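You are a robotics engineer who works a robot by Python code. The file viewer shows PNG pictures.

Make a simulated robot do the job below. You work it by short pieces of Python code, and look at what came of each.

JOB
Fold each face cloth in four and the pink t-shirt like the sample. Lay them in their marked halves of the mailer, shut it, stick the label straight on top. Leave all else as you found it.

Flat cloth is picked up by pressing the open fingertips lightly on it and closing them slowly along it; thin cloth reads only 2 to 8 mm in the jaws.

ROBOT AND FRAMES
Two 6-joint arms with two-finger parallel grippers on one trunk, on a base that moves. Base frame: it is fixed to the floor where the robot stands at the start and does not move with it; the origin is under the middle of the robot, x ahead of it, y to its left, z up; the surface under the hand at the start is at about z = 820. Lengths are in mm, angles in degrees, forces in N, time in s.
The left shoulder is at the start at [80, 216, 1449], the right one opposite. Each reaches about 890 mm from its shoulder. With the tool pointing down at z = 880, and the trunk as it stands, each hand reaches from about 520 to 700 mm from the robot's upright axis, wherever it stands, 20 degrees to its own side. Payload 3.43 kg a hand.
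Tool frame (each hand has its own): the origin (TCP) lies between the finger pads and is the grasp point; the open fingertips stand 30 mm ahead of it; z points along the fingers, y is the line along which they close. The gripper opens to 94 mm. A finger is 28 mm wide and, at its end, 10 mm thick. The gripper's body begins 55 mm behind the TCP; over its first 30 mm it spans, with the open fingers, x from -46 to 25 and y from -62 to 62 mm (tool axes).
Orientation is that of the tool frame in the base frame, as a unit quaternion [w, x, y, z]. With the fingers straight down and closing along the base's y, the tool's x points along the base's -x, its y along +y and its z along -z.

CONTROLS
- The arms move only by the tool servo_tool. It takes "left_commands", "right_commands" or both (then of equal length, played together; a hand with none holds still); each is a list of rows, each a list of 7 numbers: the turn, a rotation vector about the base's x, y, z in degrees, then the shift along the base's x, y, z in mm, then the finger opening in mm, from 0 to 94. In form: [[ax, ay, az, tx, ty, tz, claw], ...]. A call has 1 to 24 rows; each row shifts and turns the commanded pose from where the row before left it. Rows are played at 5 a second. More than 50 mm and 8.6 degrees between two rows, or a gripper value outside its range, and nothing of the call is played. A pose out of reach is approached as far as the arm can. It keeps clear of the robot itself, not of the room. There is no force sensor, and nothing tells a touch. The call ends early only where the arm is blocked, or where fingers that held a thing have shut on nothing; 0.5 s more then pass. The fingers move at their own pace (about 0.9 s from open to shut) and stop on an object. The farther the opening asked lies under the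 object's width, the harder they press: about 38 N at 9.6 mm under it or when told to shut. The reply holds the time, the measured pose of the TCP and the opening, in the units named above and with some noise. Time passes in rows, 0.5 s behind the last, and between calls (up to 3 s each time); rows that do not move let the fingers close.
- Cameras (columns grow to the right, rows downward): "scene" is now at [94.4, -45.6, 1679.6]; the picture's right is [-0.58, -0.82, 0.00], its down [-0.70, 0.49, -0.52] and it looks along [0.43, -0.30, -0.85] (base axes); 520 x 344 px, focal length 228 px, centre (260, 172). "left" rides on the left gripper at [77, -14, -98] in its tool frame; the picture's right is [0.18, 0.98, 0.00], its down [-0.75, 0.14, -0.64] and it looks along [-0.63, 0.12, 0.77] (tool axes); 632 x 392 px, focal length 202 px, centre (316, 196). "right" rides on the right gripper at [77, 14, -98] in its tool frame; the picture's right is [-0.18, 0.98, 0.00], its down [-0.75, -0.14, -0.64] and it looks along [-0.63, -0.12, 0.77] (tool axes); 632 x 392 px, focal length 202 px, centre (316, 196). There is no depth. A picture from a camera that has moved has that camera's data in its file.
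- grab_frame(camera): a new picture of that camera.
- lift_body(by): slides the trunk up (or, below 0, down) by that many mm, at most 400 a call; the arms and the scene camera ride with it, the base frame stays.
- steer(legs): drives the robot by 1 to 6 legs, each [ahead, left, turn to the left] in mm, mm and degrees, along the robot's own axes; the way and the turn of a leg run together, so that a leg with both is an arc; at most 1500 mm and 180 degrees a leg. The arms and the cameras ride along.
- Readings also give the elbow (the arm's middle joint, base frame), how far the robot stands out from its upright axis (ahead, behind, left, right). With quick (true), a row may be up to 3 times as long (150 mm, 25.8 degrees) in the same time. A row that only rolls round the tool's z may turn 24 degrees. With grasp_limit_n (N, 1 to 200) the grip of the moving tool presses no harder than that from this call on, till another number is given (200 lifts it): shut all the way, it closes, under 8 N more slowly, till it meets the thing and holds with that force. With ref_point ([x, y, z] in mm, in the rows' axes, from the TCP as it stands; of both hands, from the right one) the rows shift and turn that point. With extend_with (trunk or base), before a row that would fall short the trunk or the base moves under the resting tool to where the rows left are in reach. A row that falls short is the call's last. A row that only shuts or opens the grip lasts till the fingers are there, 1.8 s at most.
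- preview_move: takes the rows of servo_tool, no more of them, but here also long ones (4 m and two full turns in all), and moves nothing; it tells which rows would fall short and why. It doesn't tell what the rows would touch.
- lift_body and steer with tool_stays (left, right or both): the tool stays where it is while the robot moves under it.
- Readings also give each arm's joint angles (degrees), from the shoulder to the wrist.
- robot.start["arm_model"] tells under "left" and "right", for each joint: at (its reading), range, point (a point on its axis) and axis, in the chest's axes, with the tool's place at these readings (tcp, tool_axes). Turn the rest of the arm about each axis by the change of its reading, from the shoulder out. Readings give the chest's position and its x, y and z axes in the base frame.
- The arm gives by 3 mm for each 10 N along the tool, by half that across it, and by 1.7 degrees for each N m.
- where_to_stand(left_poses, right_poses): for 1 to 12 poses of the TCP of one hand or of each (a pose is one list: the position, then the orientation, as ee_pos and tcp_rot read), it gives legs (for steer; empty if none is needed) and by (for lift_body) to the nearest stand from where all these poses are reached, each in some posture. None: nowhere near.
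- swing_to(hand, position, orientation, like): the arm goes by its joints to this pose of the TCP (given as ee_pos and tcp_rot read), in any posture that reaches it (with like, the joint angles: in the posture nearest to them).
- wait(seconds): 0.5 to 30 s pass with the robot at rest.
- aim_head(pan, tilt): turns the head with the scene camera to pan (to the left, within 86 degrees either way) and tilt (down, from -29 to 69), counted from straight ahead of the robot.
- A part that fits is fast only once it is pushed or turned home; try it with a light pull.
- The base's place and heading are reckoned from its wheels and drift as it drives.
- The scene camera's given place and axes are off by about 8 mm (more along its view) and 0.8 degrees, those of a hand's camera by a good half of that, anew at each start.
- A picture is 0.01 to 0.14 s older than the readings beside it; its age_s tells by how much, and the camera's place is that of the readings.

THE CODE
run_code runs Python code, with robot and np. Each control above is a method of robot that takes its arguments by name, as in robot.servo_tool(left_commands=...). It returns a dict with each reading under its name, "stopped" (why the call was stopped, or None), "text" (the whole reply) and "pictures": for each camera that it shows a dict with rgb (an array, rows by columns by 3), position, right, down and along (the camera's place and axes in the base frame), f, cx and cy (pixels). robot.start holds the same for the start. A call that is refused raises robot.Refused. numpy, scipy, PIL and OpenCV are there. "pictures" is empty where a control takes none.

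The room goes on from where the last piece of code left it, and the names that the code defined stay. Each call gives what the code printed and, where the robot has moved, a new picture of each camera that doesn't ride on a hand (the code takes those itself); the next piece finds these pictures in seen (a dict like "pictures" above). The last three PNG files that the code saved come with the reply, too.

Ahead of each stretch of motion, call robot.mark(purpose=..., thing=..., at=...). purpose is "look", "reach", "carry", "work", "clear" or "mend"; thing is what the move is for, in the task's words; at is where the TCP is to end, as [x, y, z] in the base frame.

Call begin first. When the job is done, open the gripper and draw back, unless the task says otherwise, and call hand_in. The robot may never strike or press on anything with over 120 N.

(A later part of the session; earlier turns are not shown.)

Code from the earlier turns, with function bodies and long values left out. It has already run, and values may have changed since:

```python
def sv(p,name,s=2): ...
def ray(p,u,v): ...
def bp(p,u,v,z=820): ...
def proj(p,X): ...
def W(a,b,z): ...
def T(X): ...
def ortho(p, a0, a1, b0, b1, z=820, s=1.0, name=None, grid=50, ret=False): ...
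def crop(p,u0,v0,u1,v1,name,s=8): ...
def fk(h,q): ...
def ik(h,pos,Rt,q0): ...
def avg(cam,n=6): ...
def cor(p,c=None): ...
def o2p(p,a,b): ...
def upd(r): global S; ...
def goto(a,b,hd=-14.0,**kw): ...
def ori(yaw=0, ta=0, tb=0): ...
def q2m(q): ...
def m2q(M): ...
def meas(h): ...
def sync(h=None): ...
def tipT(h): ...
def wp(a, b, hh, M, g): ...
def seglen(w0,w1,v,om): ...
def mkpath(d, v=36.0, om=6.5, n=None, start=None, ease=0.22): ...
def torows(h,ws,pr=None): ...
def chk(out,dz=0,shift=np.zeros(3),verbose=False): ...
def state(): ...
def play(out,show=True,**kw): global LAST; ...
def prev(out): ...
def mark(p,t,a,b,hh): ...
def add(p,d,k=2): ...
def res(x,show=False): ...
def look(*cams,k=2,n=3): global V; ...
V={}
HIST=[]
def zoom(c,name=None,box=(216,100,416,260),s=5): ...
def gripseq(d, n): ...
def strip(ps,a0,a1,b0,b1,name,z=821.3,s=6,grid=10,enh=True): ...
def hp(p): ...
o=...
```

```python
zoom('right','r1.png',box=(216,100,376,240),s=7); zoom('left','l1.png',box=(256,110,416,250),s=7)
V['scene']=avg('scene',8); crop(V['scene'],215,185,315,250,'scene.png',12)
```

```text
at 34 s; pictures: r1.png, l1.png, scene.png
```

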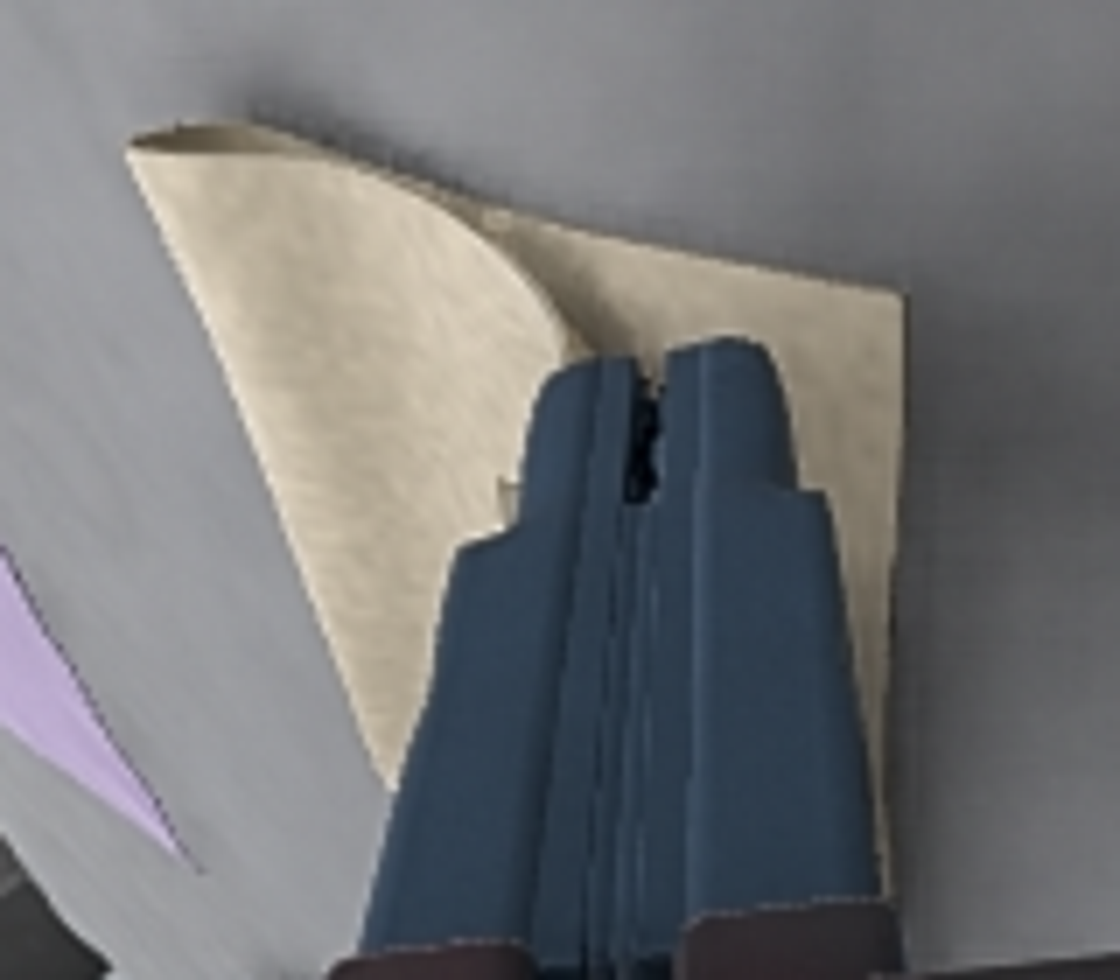

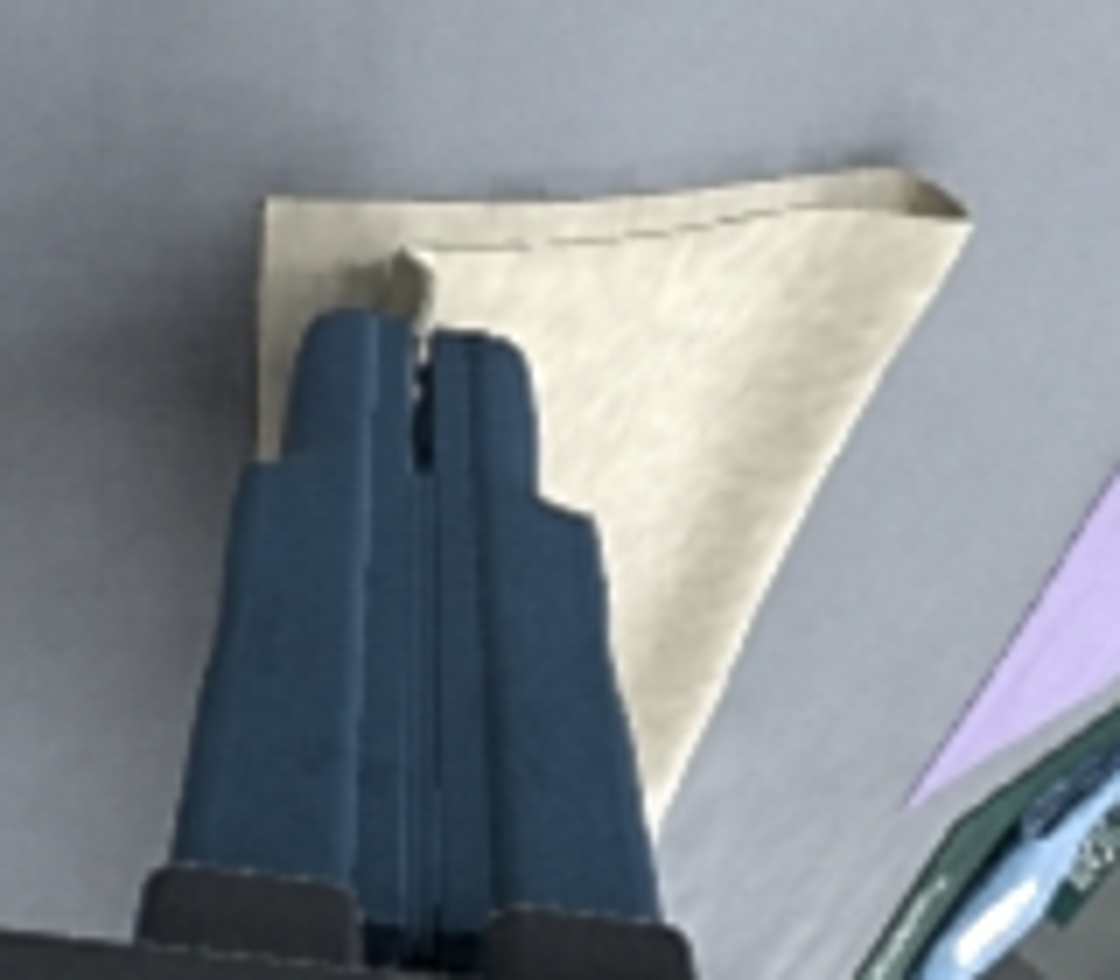

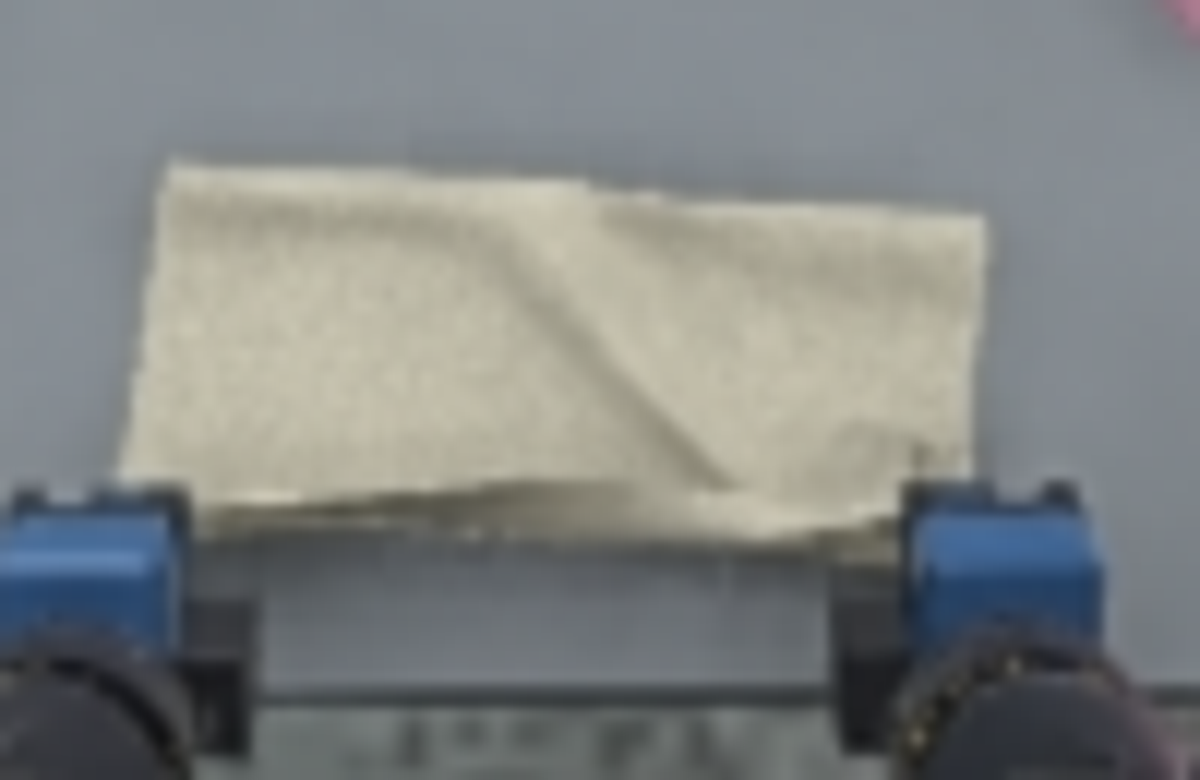

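```python
mark('mend','cream face cloth, straighten first fold',494,737,14)
L=[(550,733,80,33),(620,731,128,24),(640,731,116,22),(590,733,88,30),(530,736,46,37),(497,738,15,40)]
Rr=[(550,484,76,33),(622,484,122,24),(650,484,102,22),(608,486,74,30),(562,487,40,37),(535,488,15,40)]
o=mkpath(dict(left=[wp(a,b,h,ori(-90,t),0) for a,b,h,t in L],right=[wp(a,b,h,ori(90,t),0) for a,b,h,t in Rr]),v=22)
if chk(o): play(o)
def top(a0=440,a1=850,b0=400,b1=800,z=825,s=2.5,name='scene.png',n=6):
    V['scene']=avg('scene',n); HIST.append(V['scene']); ortho(cor(V['scene']),a0,a1,b0,b1,z=z,s=s,name=name)
zoom('right','r1.png',box=(216,100,376,240),s=7); zoom('left','l1.png',box=(256,110,416,250),s=7); top(440,700,420,800,s=3.5)
```

```text
left rows 21 err 0.0 [] min [-37. -34. 110. -32. -88. -76.] max [-15.  -5. 122.  -6. -47. -37.] step [3. 5. 3. 5. 6. 7.]
right rows 21 err 0.0 [] min [-42. -31. 106. -32. -87. -73.] max [-18.  -3. 120.  -7. -50. -35.] step [4. 4. 5. 5. 5. 7.]
left tip [494.7 738.5  16.4] gap 0.5 meas-cmd [-2.4  0.6  1.3] [-0.3 -0.1 -0.2] q [-37. -35. 110. -32. -46. -37.]
right tip [533.2 489.6  15.8] gap 1.4 meas-cmd [-1.7  1.4  0.8] [0.3 0.2 0.2] q [-37. -27. 107. -30. -50. -40.]
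t 38.6 chest z 1449.0
at 39 s; pictures: scene, r1.png, l1.png, scene.png
```

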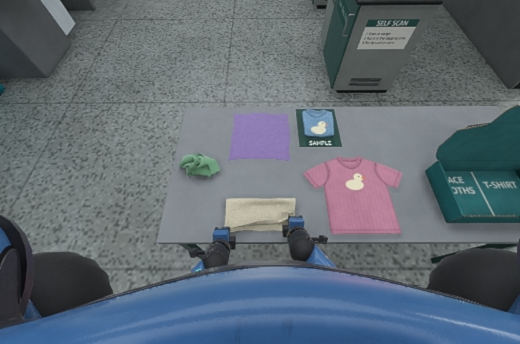

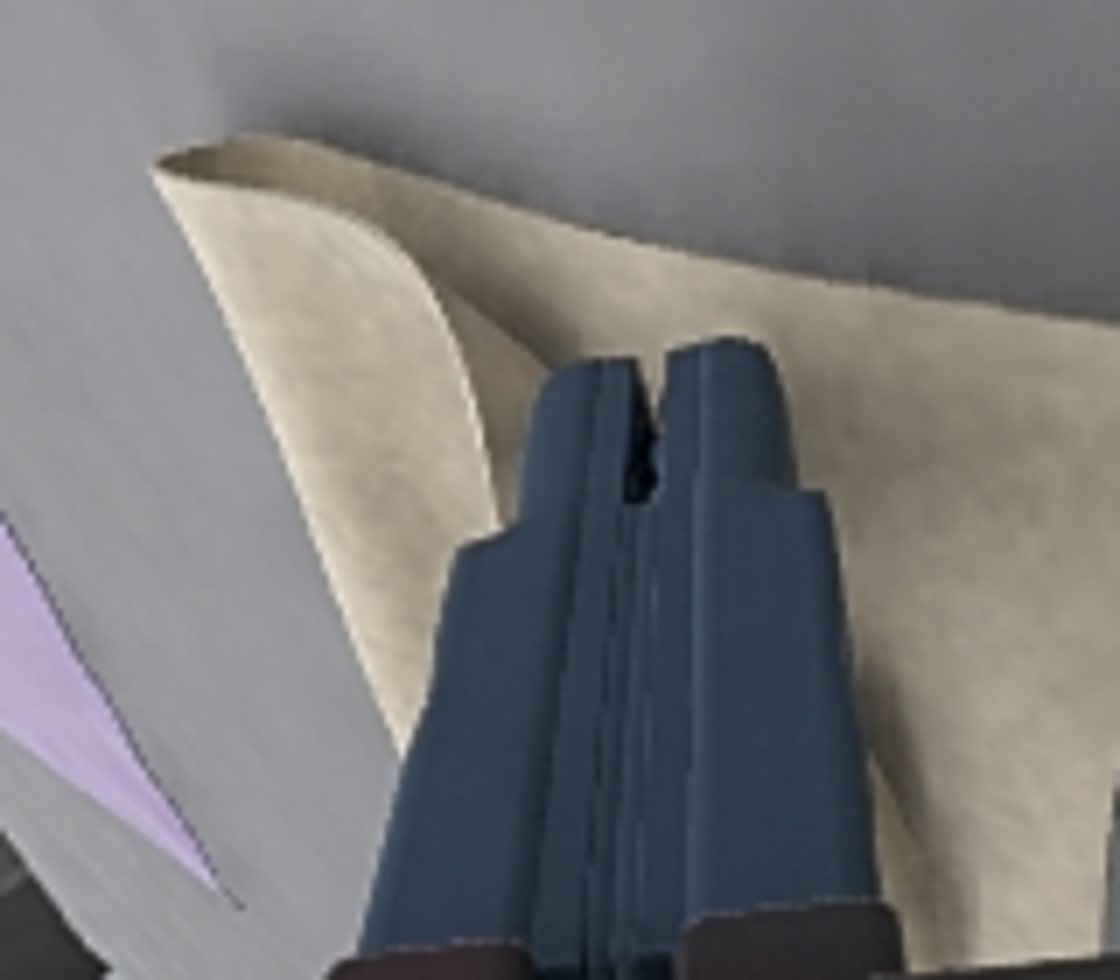

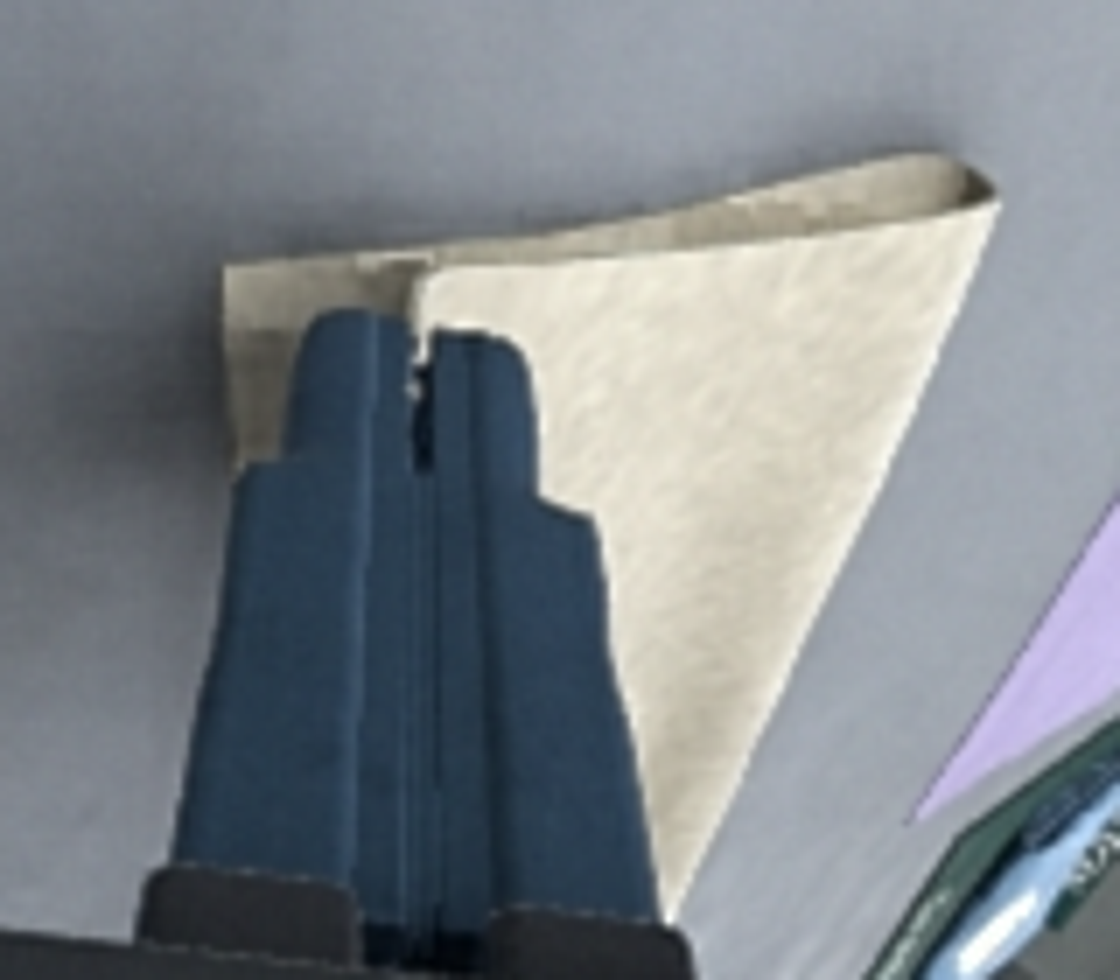

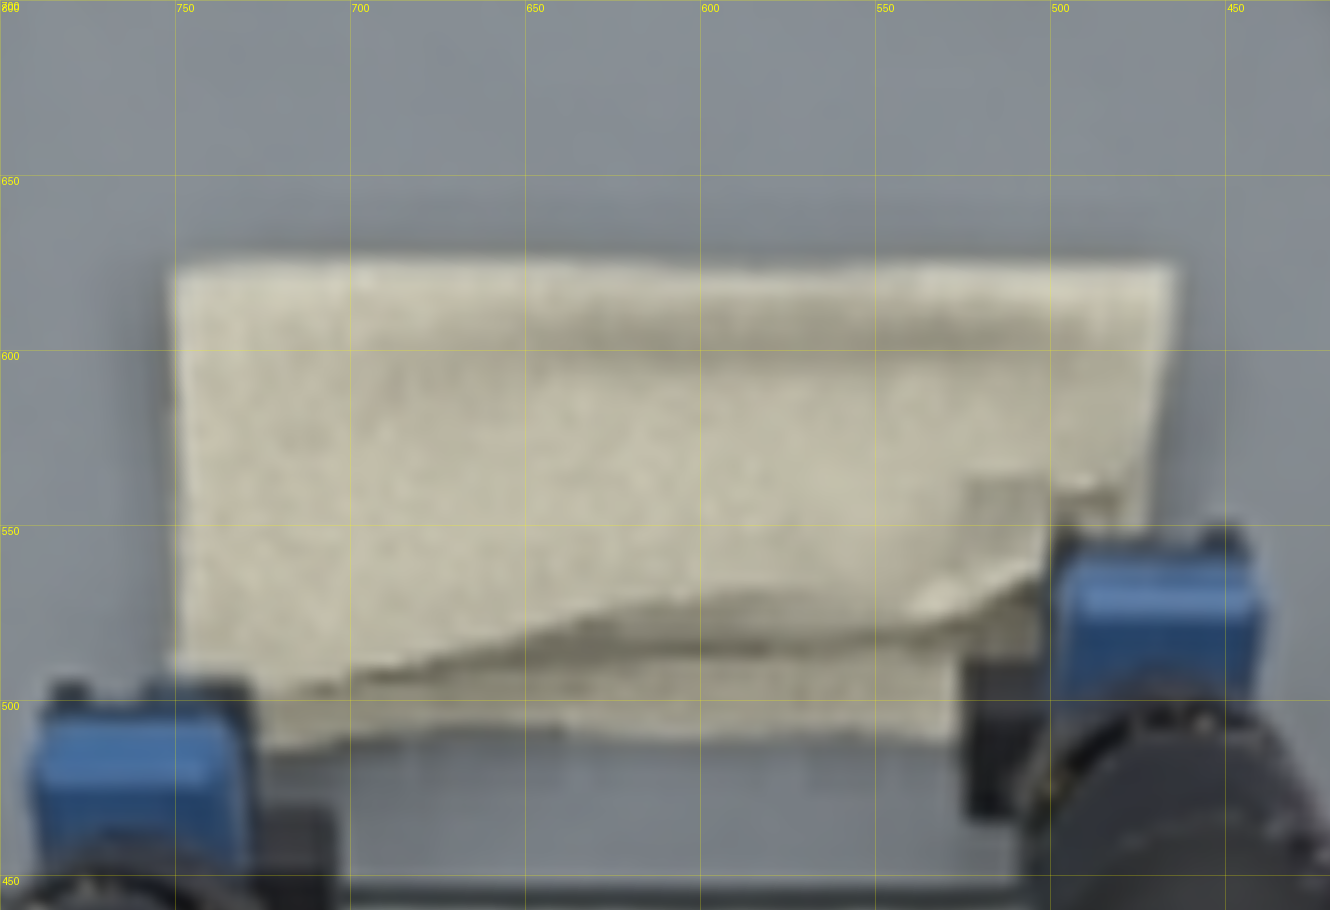

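```python
mark('clear','cream face cloth',470,738,60)
Ml,Mr=ori(-90,40),ori(90,40)
o=dict(left=[wp(495,738,16,Ml,7),wp(493,738,18,Ml,14),wp(490,738,20,Ml,22),wp(484,738,25,Ml,26),wp(475,738,36,Ml,30),wp(470,738,52,Ml,34),wp(470,738,64,Ml,38)],
       right=[wp(533,488,16,Mr,7),wp(531,488,18,Mr,14),wp(527,488,20,Mr,22),wp(518,488,24,Mr,26),wp(504,488,34,Mr,30),wp(494,488,52,Mr,34),wp(490,488,64,Mr,38)])
play(o); look('left','right'); top(440,700,420,800,s=3.5)
```

```text
left tip [467.6 739.   65. ] gap 38.1 meas-cmd [-2.4  1.2  1. ] [-0.1 -0.  -0.3] q [-46. -40. 122. -34. -56. -32.]
right tip [488.8 488.5  65.1] gap 38.3 meas-cmd [-1.2  0.5  1.1] [-0.2 -0.   0.2] q [-48. -34. 119. -33. -61. -32.]
t 40.5 chest z 1448.9
at 41 s; pictures: scene, left.png, right.png, scene.png
```

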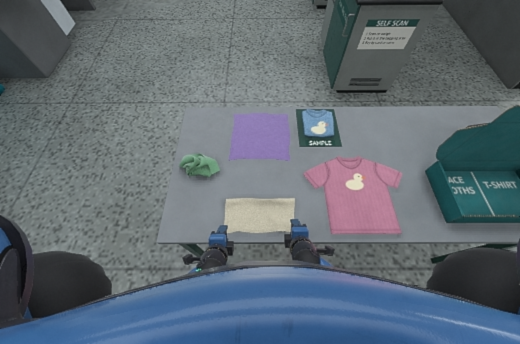

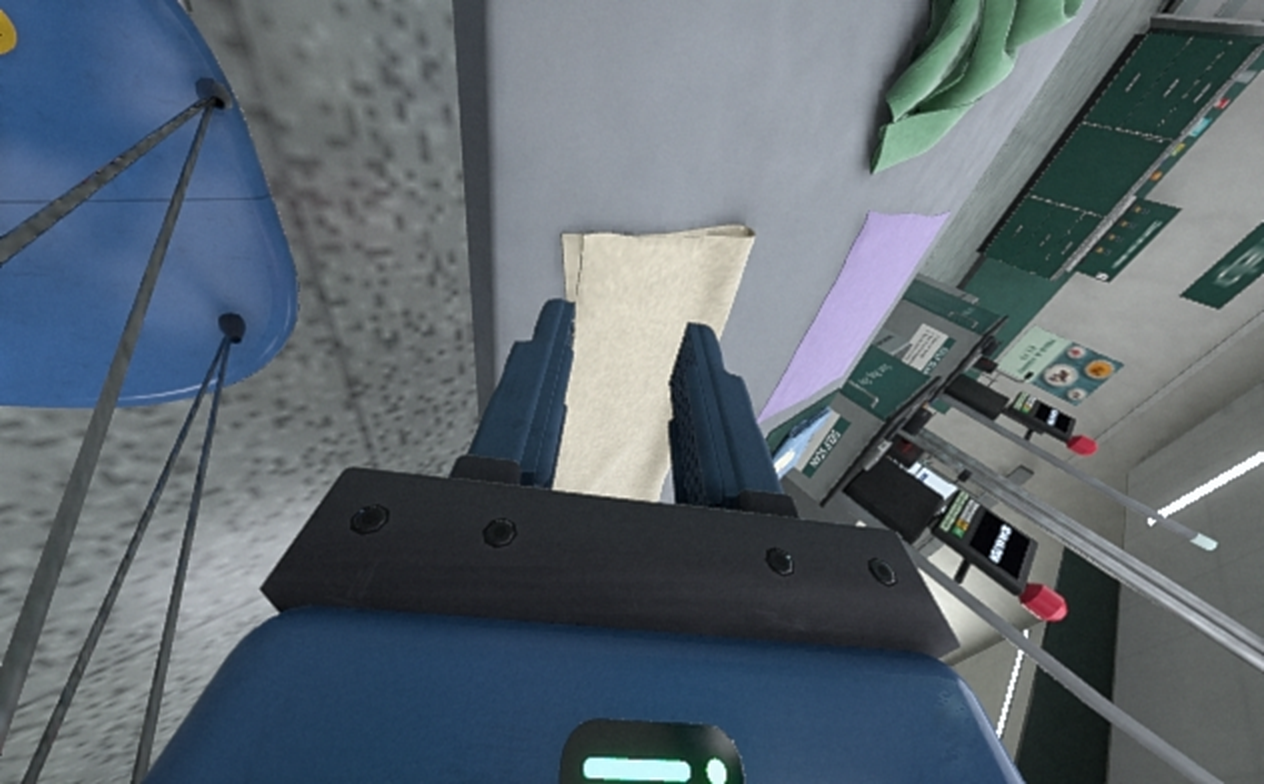

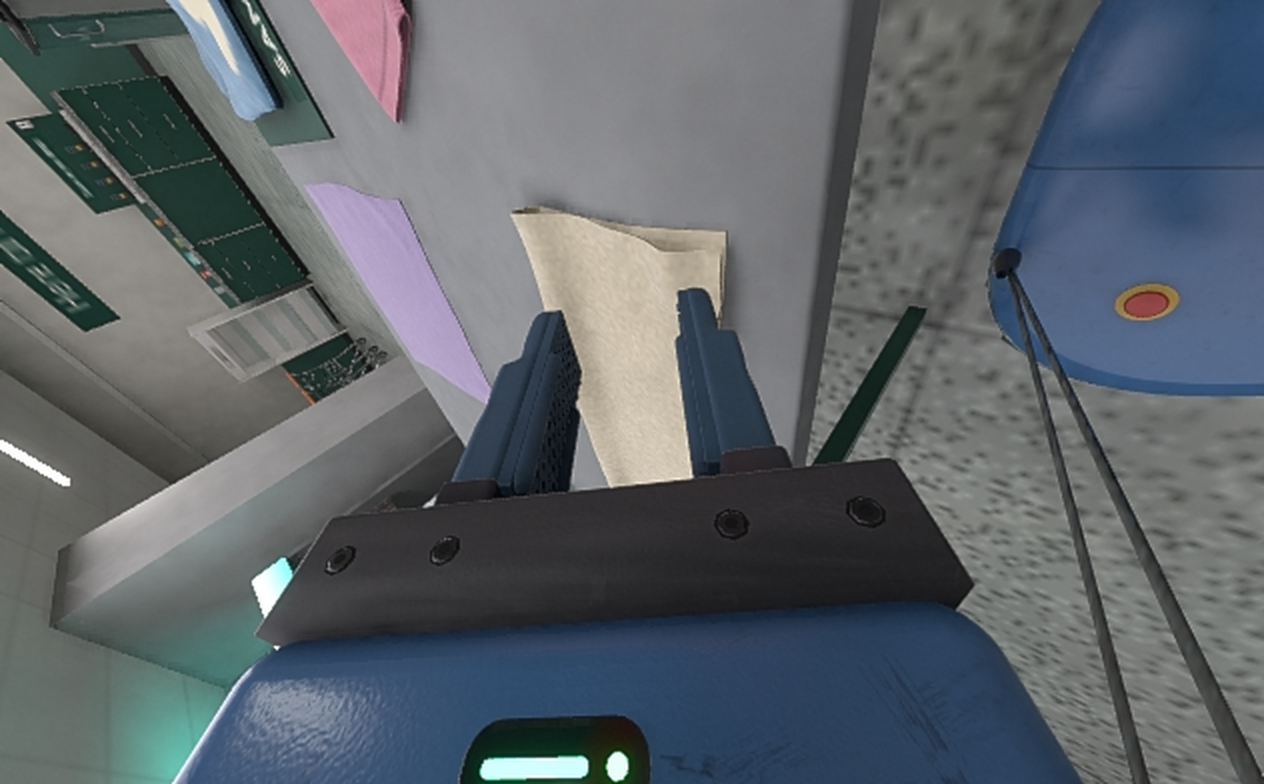

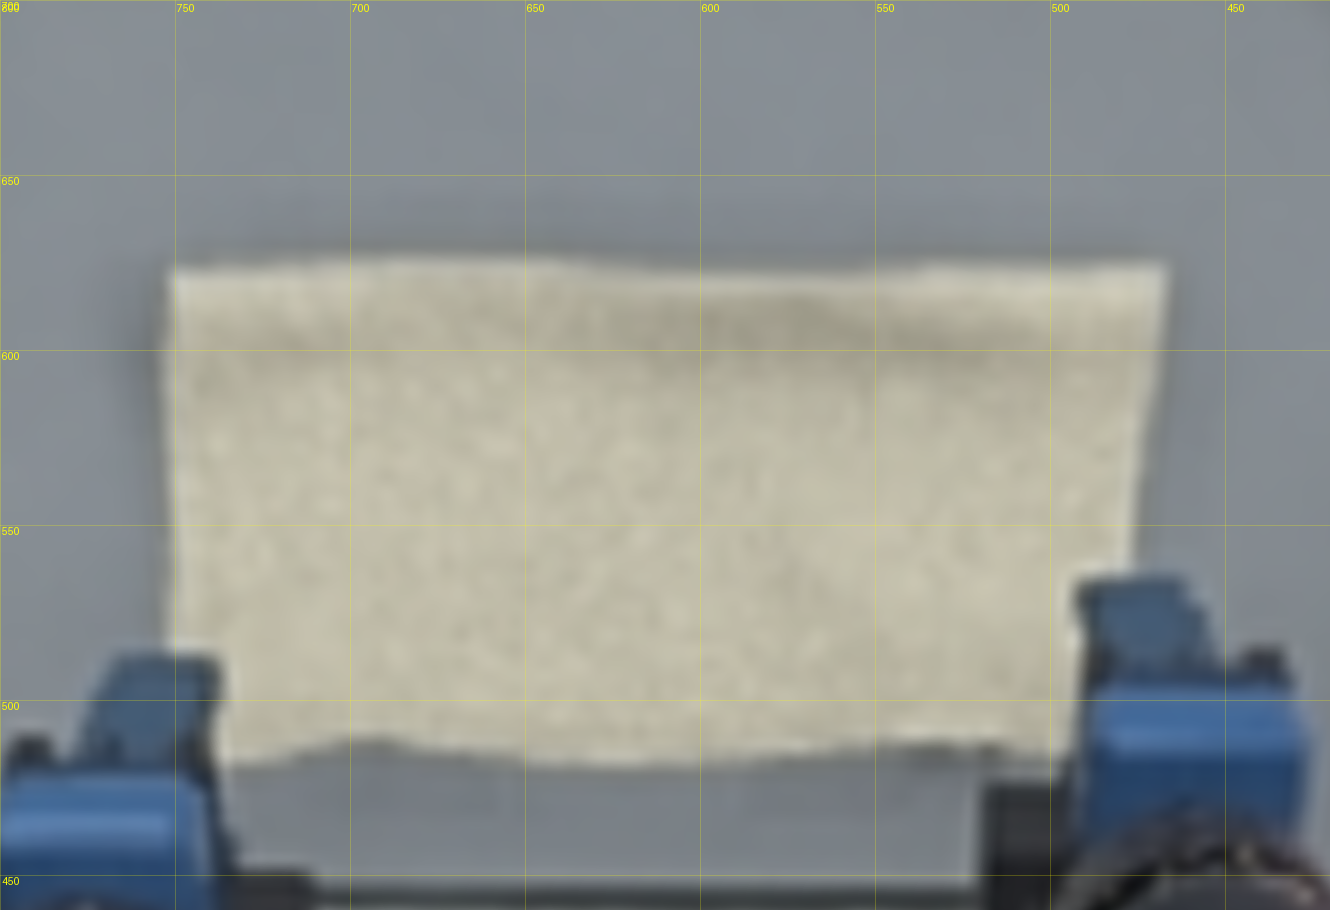

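```python
mark('reach','cream face cloth, right end',553,488,25)
o=mkpath(dict(left=[wp(520,600,70,ori(-45,18,2),44),wp(553,487,26,ori(0,0,5),46)],right=[wp(530,370,80,ori(45,20),44),wp(570,290,85,ori(0,5,5),50)]),v=40,om=7.8)
if chk(o): play(o)
look('left'); ortho(cor(V['left']),470,640,430,600,z=823,s=6,grid=10,name='o1.png'); top(440,700,420,800,s=3.5)
```

```text
left rows 15 err 0.0 [] min [-49. -37.  72. -32. -97. -29.] max [-47.  18. 121.  -3. -60.  48.] step [2. 5. 6. 3. 7. 7.]
right rows 15 err 0.0 [] min [ -44.  -34.  110.  -31. -103.  -50.] max [ 20.  -4. 125.   7. -60. -19.] step [9. 3. 2. 6. 5. 5.]
left tip [551.1 488.6  27.2] gap 44.3 meas-cmd [-2.   1.6  1.2] [-0.1 -0.2 -0.1] q [-48.  18.  73.  -3. -94.  48.]
right tip [568.7 290.6  86.5] gap 49.1 meas-cmd [-1.4  0.5  1.5] [ 0.1 -0.1  0.1] q [  20.   -4.  111.    7. -103.  -19.]
t 44.1 chest z 1449.0
at 44 s; pictures: scene, left.png, o1.png, scene.png
```

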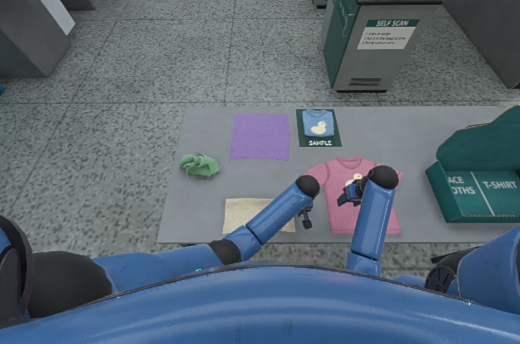

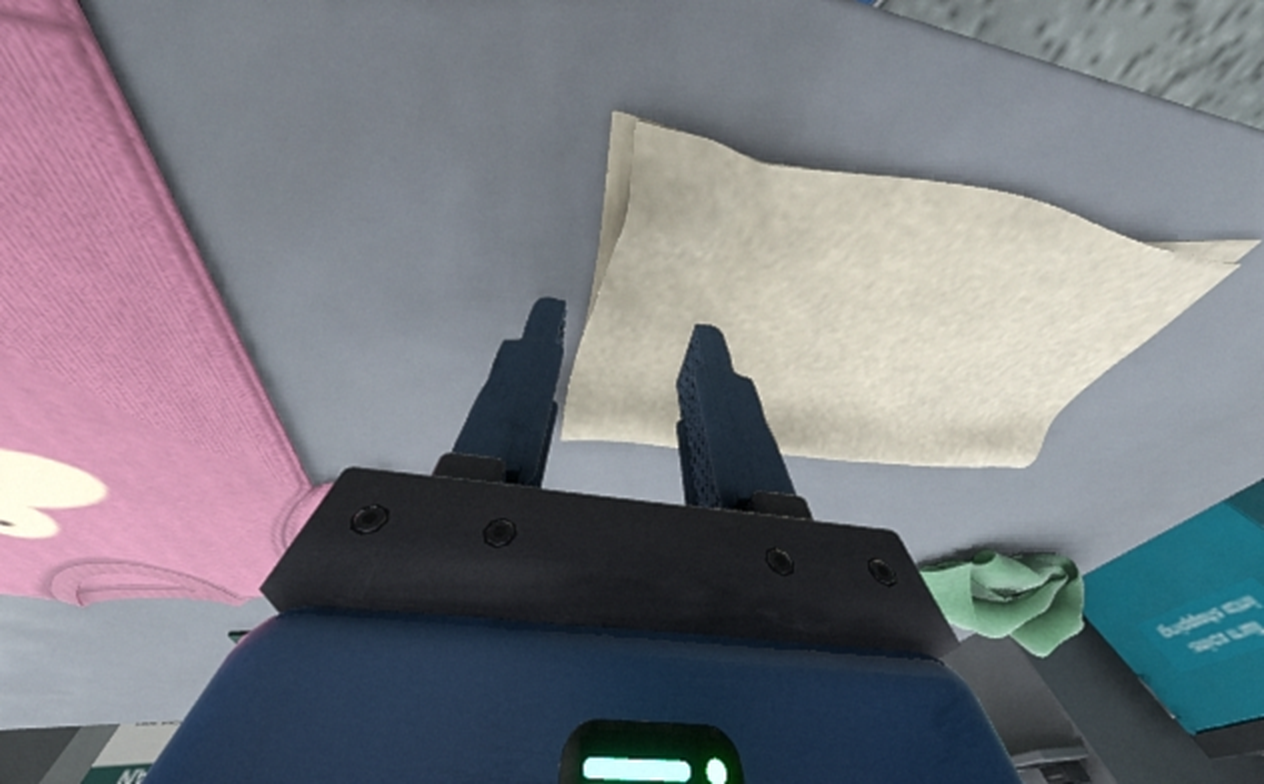

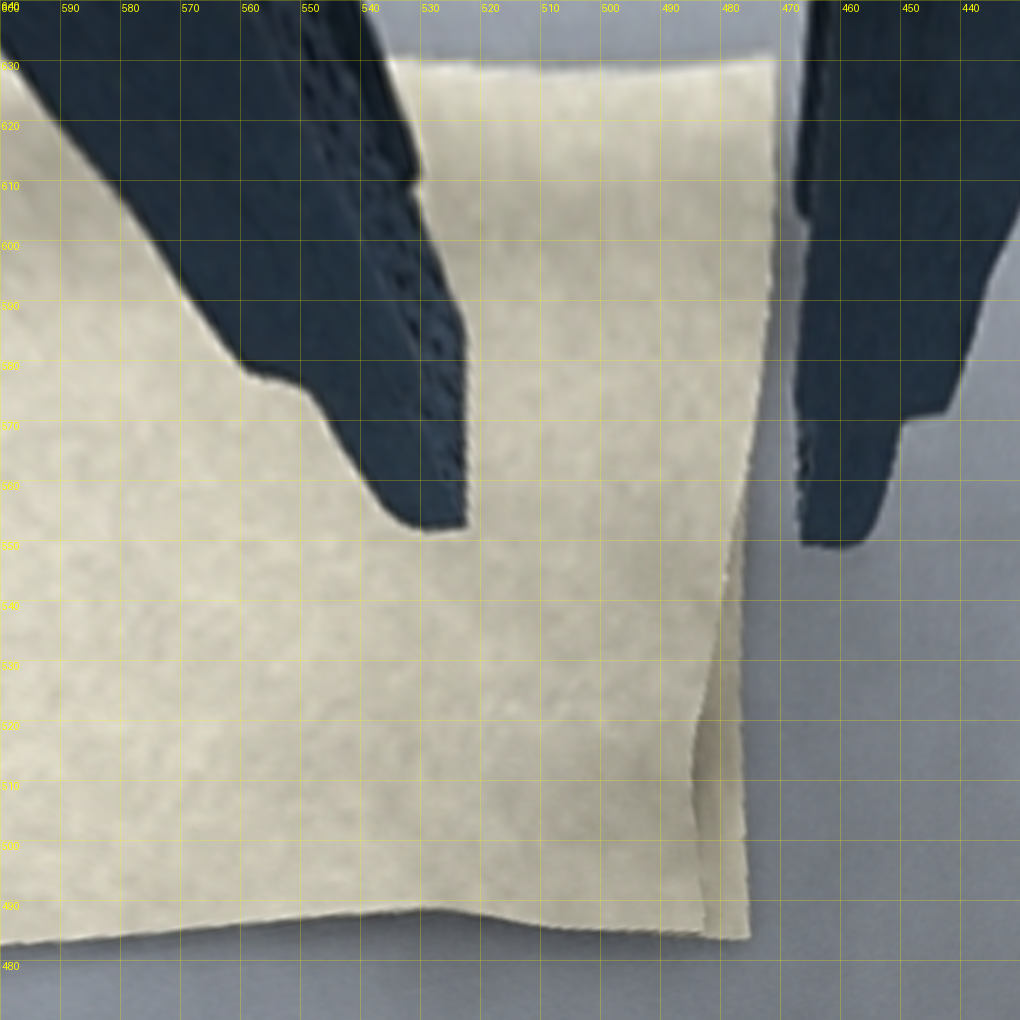

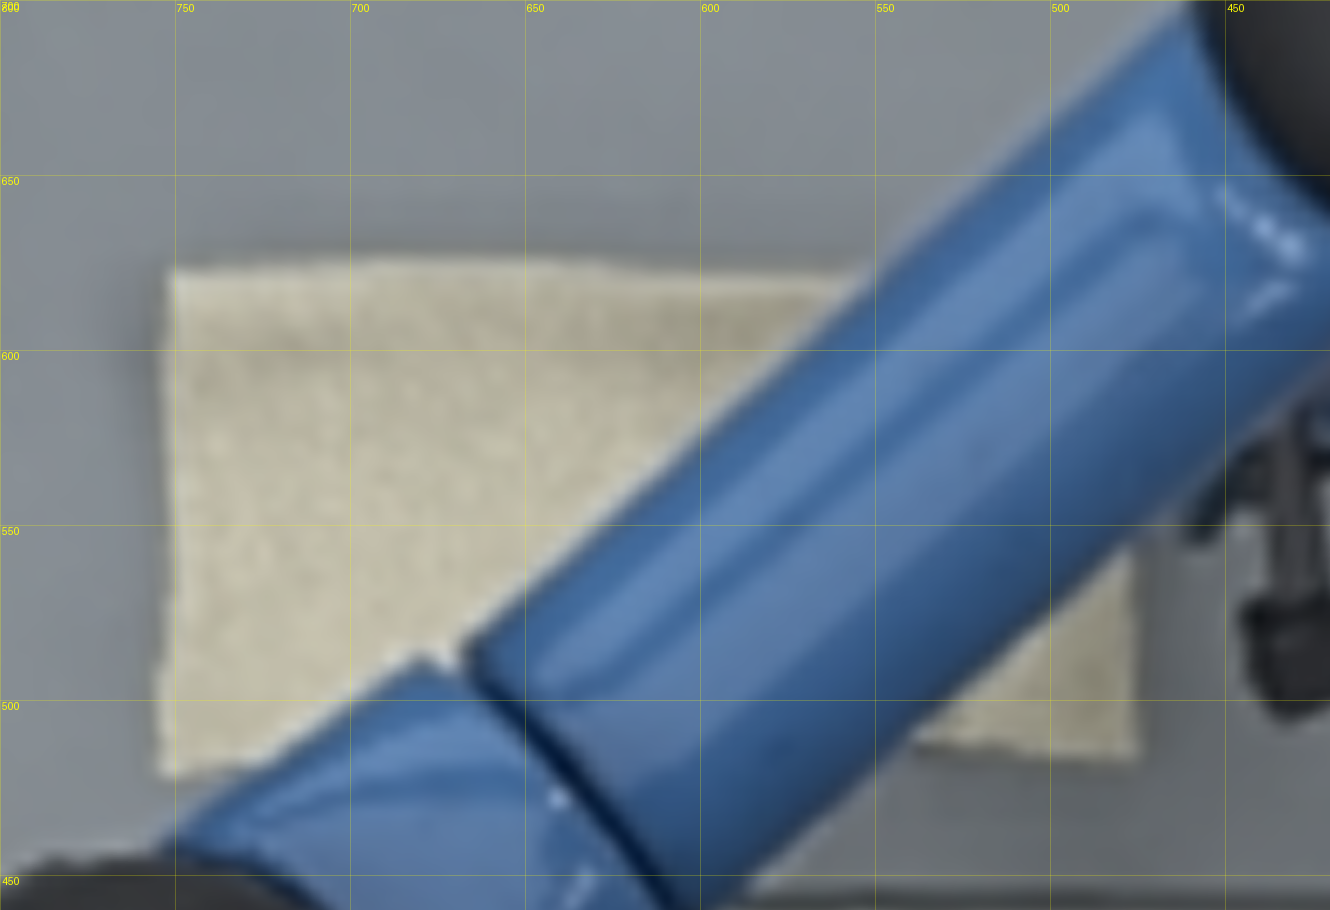

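```python
mark('work','cream face cloth, pinch both layers at the right end',553,500,1)
o=mkpath(dict(left=[wp(553,489.5,9,ori(0,0,6),46),wp(553,489.5,0.3,ori(0,0,6),46)]),v=[10,5])
play(o); zoom('left','l0.png')
o=dict(left=[wp(553,489.5+1.5*i,0.3,ori(0,0,6+0.6*i),46-5*i) for i in range(1,6)])
play(o); zoom('left','l1.png')
```

```text
left tip [551.4 491.1   3.3] gap 46.7 meas-cmd [-1.6  1.8  3.1] [-0.5 -0.  -0. ] q [-48.  18.  68.  -4. -90.  49.]
right tip [568.1 291.4  86.3] gap 49.1 meas-cmd [-1.9  1.3  1.3] [ 0.1 -0.1  0.1] q [  20.   -4.  111.    7. -103.  -19.]
t 45.9 chest z 1449.0
left tip [551.6 495.8   3.2] gap 20.8 meas-cmd [-1.4 -0.9  3. ] [-0.6 -0.  -0.1] q [-49.  19.  66.  -6. -92.  49.]
right tip [568.3 290.2  86.1] gap 49.1 meas-cmd [-1.7  0.1  1.1] [ 0.1 -0.1  0.1] q [  20.   -4.  111.    7. -103.  -19.]
t 47.2 chest z 1448.9
at 47 s; pictures: scene, l0.png, l1.png
```

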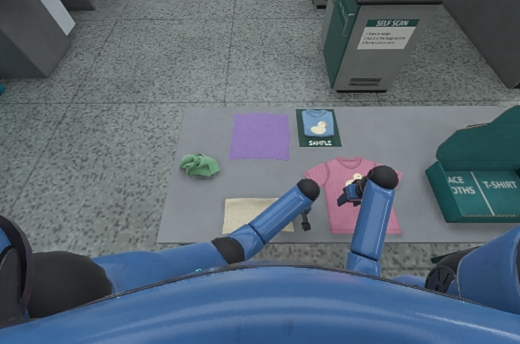

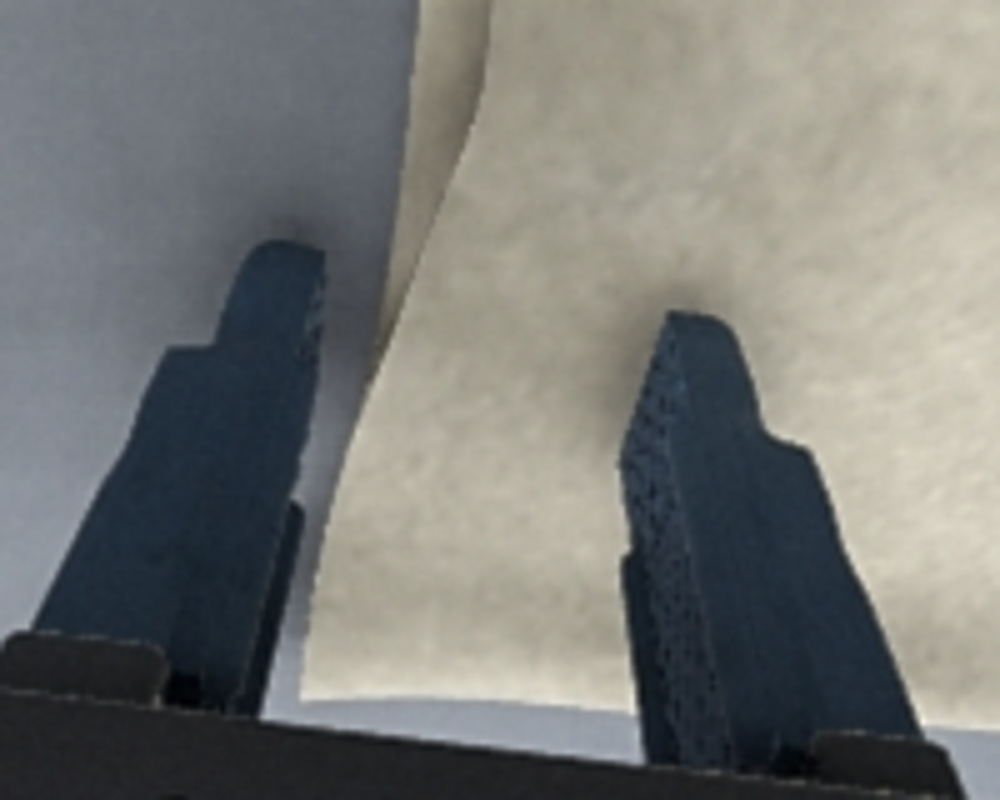

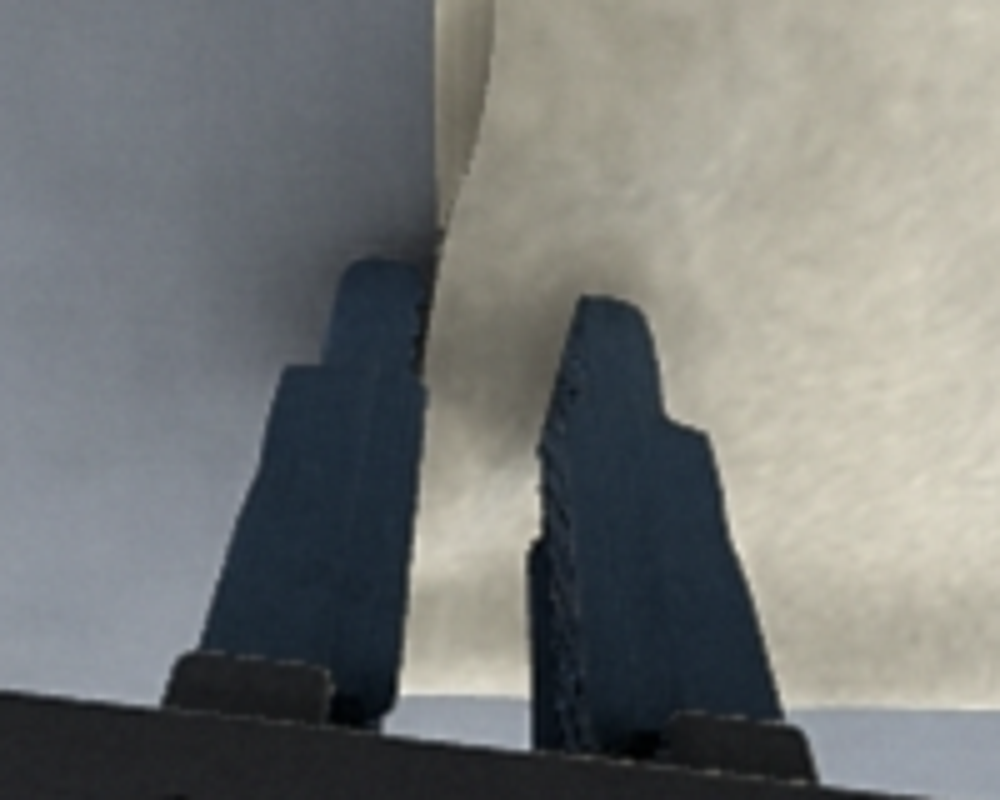

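```python
o=dict(left=[wp(553,497+1.5*i,0.3+0.2*i,ori(0,0,9),max(0,21-4.2*i)) for i in range(1,6)]); o['left']+= [o['left'][-1]]
play(o); zoom('left','l0.png')
mark('work','cream face cloth, second fold',553,530,45)
o=mkpath(dict(left=[wp(553,510,14,ori(0,0,7),0),wp(553,530,46,ori(0,0,2),0)]),v=14)
play(o); look('left','right')
```

```text
left tip [551.4 505.6   3.3] gap 2.2 meas-cmd [-1.7  1.1  2. ] [-0.1 -0.3  0. ] q [-48.  18.  68.  -6. -92.  49.]
right tip [568.4 290.6  86.3] gap 49.1 meas-cmd [-1.6  0.5  1.3] [ 0.1 -0.1  0.1] q [  20.   -4.  111.    7. -103.  -19.]
t 48.8 chest z 1448.9
left tip [551.6 531.9  47.4] gap 2.2 meas-cmd [-1.6  1.8  1.4] [ 0.1 -0.4 -0.1] q [-44.  10.  87.  -2. -98.  43.]
right tip [568.6 290.7  86.3] gap 49.1 meas-cmd [-1.5  0.7  1.3] [ 0.1 -0.1  0.1] q [  20.   -4.  111.    7. -103.  -19.]
t 50.2 chest z 1449.0
at 50 s; pictures: scene, l0.png, left.png, right.png
```

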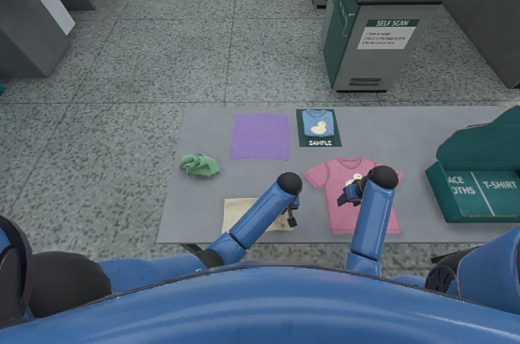

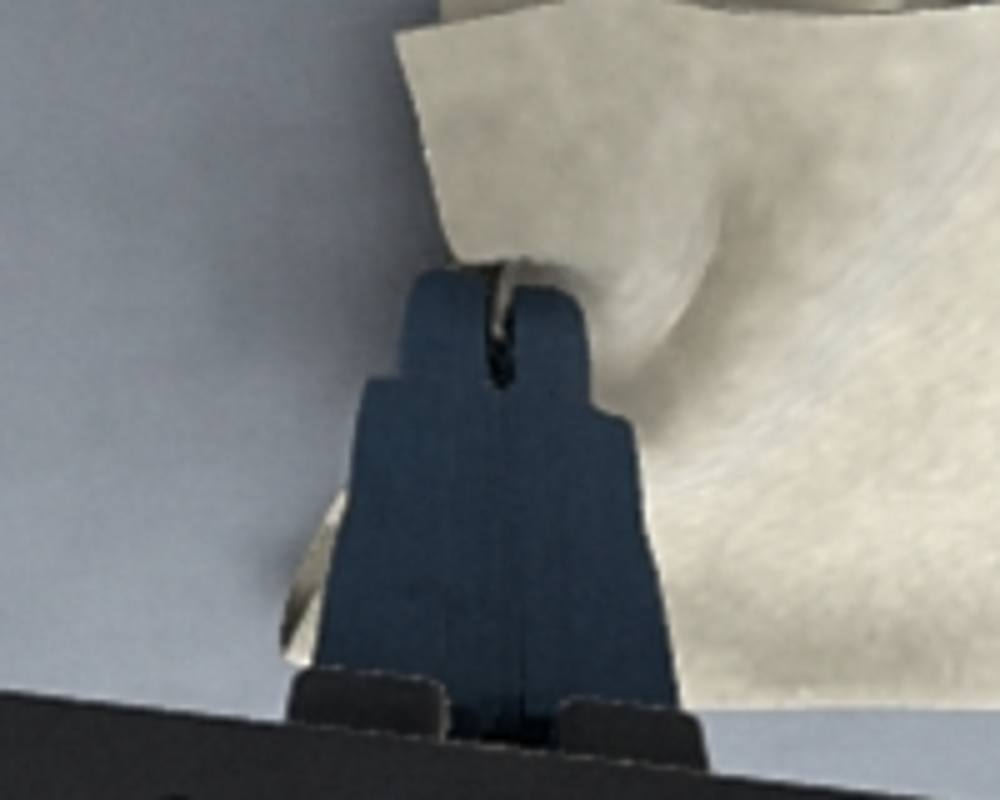

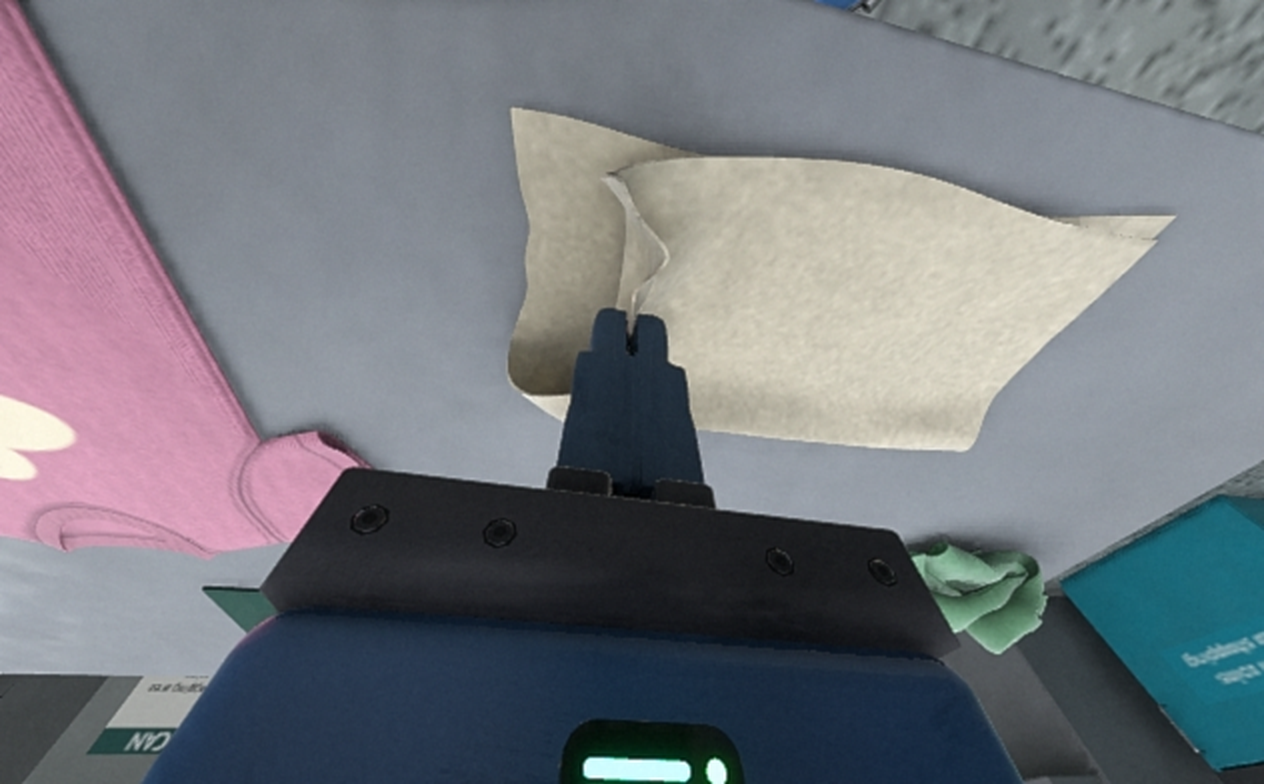

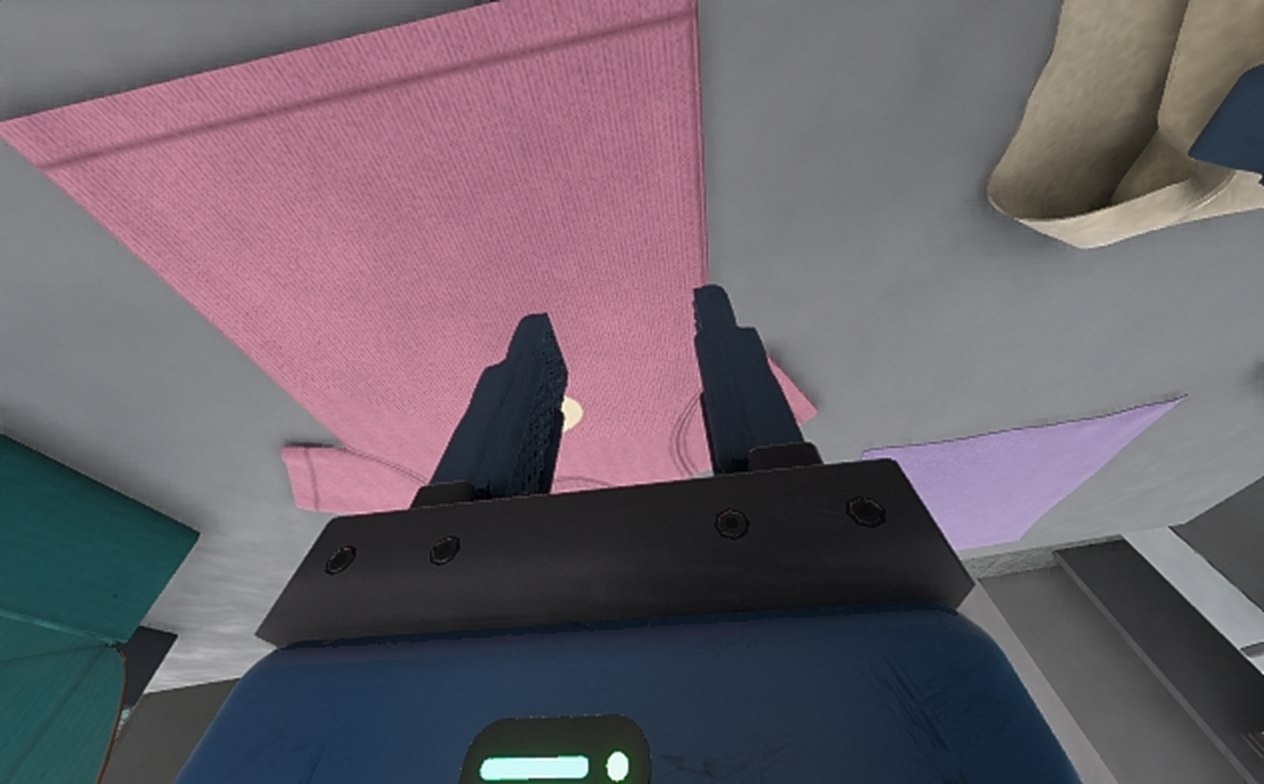

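```python
mark('mend','cream face cloth, lay top layer back',553,488,12)
o=mkpath(dict(left=[wp(553,505,28,ori(0,0,12),0),wp(553,488,11,ori(0,0,19),0)]),v=14)
M=ori(0,0,19)
o['left']+=[wp(553,487,11,M,7),wp(553,486,13,M,14),wp(553,484,16,M,22),wp(553,481,24,M,28),wp(553,480,38,ori(0,0,16),34),wp(553,486,56,ori(0,0,10),42),wp(550,500,70,ori(0,0,5),50)]
if chk(o): play(o)
look('left'); ortho(cor(V['left']),440,680,430,800,z=823,s=4,grid=20,name='o1.png')
# rods of the base
cl=[p for p in HIST if p['cam']=='left']; cr=[p for p in HIST if p['cam']=='right']
for i,p in enumerate(HIST): print(i,p['cam'],T(p['position']).round())
```

```text
left rows 13 err 0.0 [] min [ -53.   12.   52.  -11. -103.   44.] max [-45.  28.  83.  -3. -95.  53.] step [ 2.  5. 12.  3.  2.  3.]
left tip [548.5 501.8  70.8] gap 49.7 meas-cmd [-1.6  1.8  0.8] [-0.  -0.2 -0.2] q [ -48.   15.   84.   -4. -103.   47.]
right tip [568.4 291.2  86.4] gap 49.1 meas-cmd [-1.7  1.1  1.4] [ 0.1 -0.1  0.1] q [  20.   -4.  111.    7. -103.  -19.]
t 53.3 chest z 1449.0
0 left [746. 805. 950.]
1 right [743. 408. 951.]
2 left [746. 805. 951.]
3 right [742. 408. 951.]
4 left [710. 806. 986.]
5 right [707. 407. 986.]
6 scene [ 271.  599. 1678.]
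7 right [755. 410. 952.]
8 right [752. 411. 951.]
9 right [743. 411. 952.]
10 right [704. 410. 986.]
11 scene [ 271.  599. 1678.]
12 left [ 515.  808. 1028.]
13 right [ 515.  404. 1026.]
14 scene [ 271.  599. 1678.]
15 left [404. 813. 931.]
16 right [404. 408. 930.]
17 scene [ 271.  599. 1678.]
18 right [404. 408. 930.]
19 left [404. 813. 931.]
20 right [440. 412. 925.]
21 left [401. 816. 925.]
22 scene [ 271.  599. 1678.]
23 left [374. 816. 974.]
24 right [395. 411. 975.]
25 scene [ 271.  599. 1678.]
26 left [473. 463. 974.]
27 scene [ 270.  599. 1678.]
28 left [474. 464. 950.]
29 left [474. 463. 948.]
30 left [474. 471. 947.]
31 left [473. 513. 994.]
32 right [ 480.  294. 1028.]
33 left [ 471.  476. 1017.]
at 53 s; pictures: scene, left.png, o1.png
```

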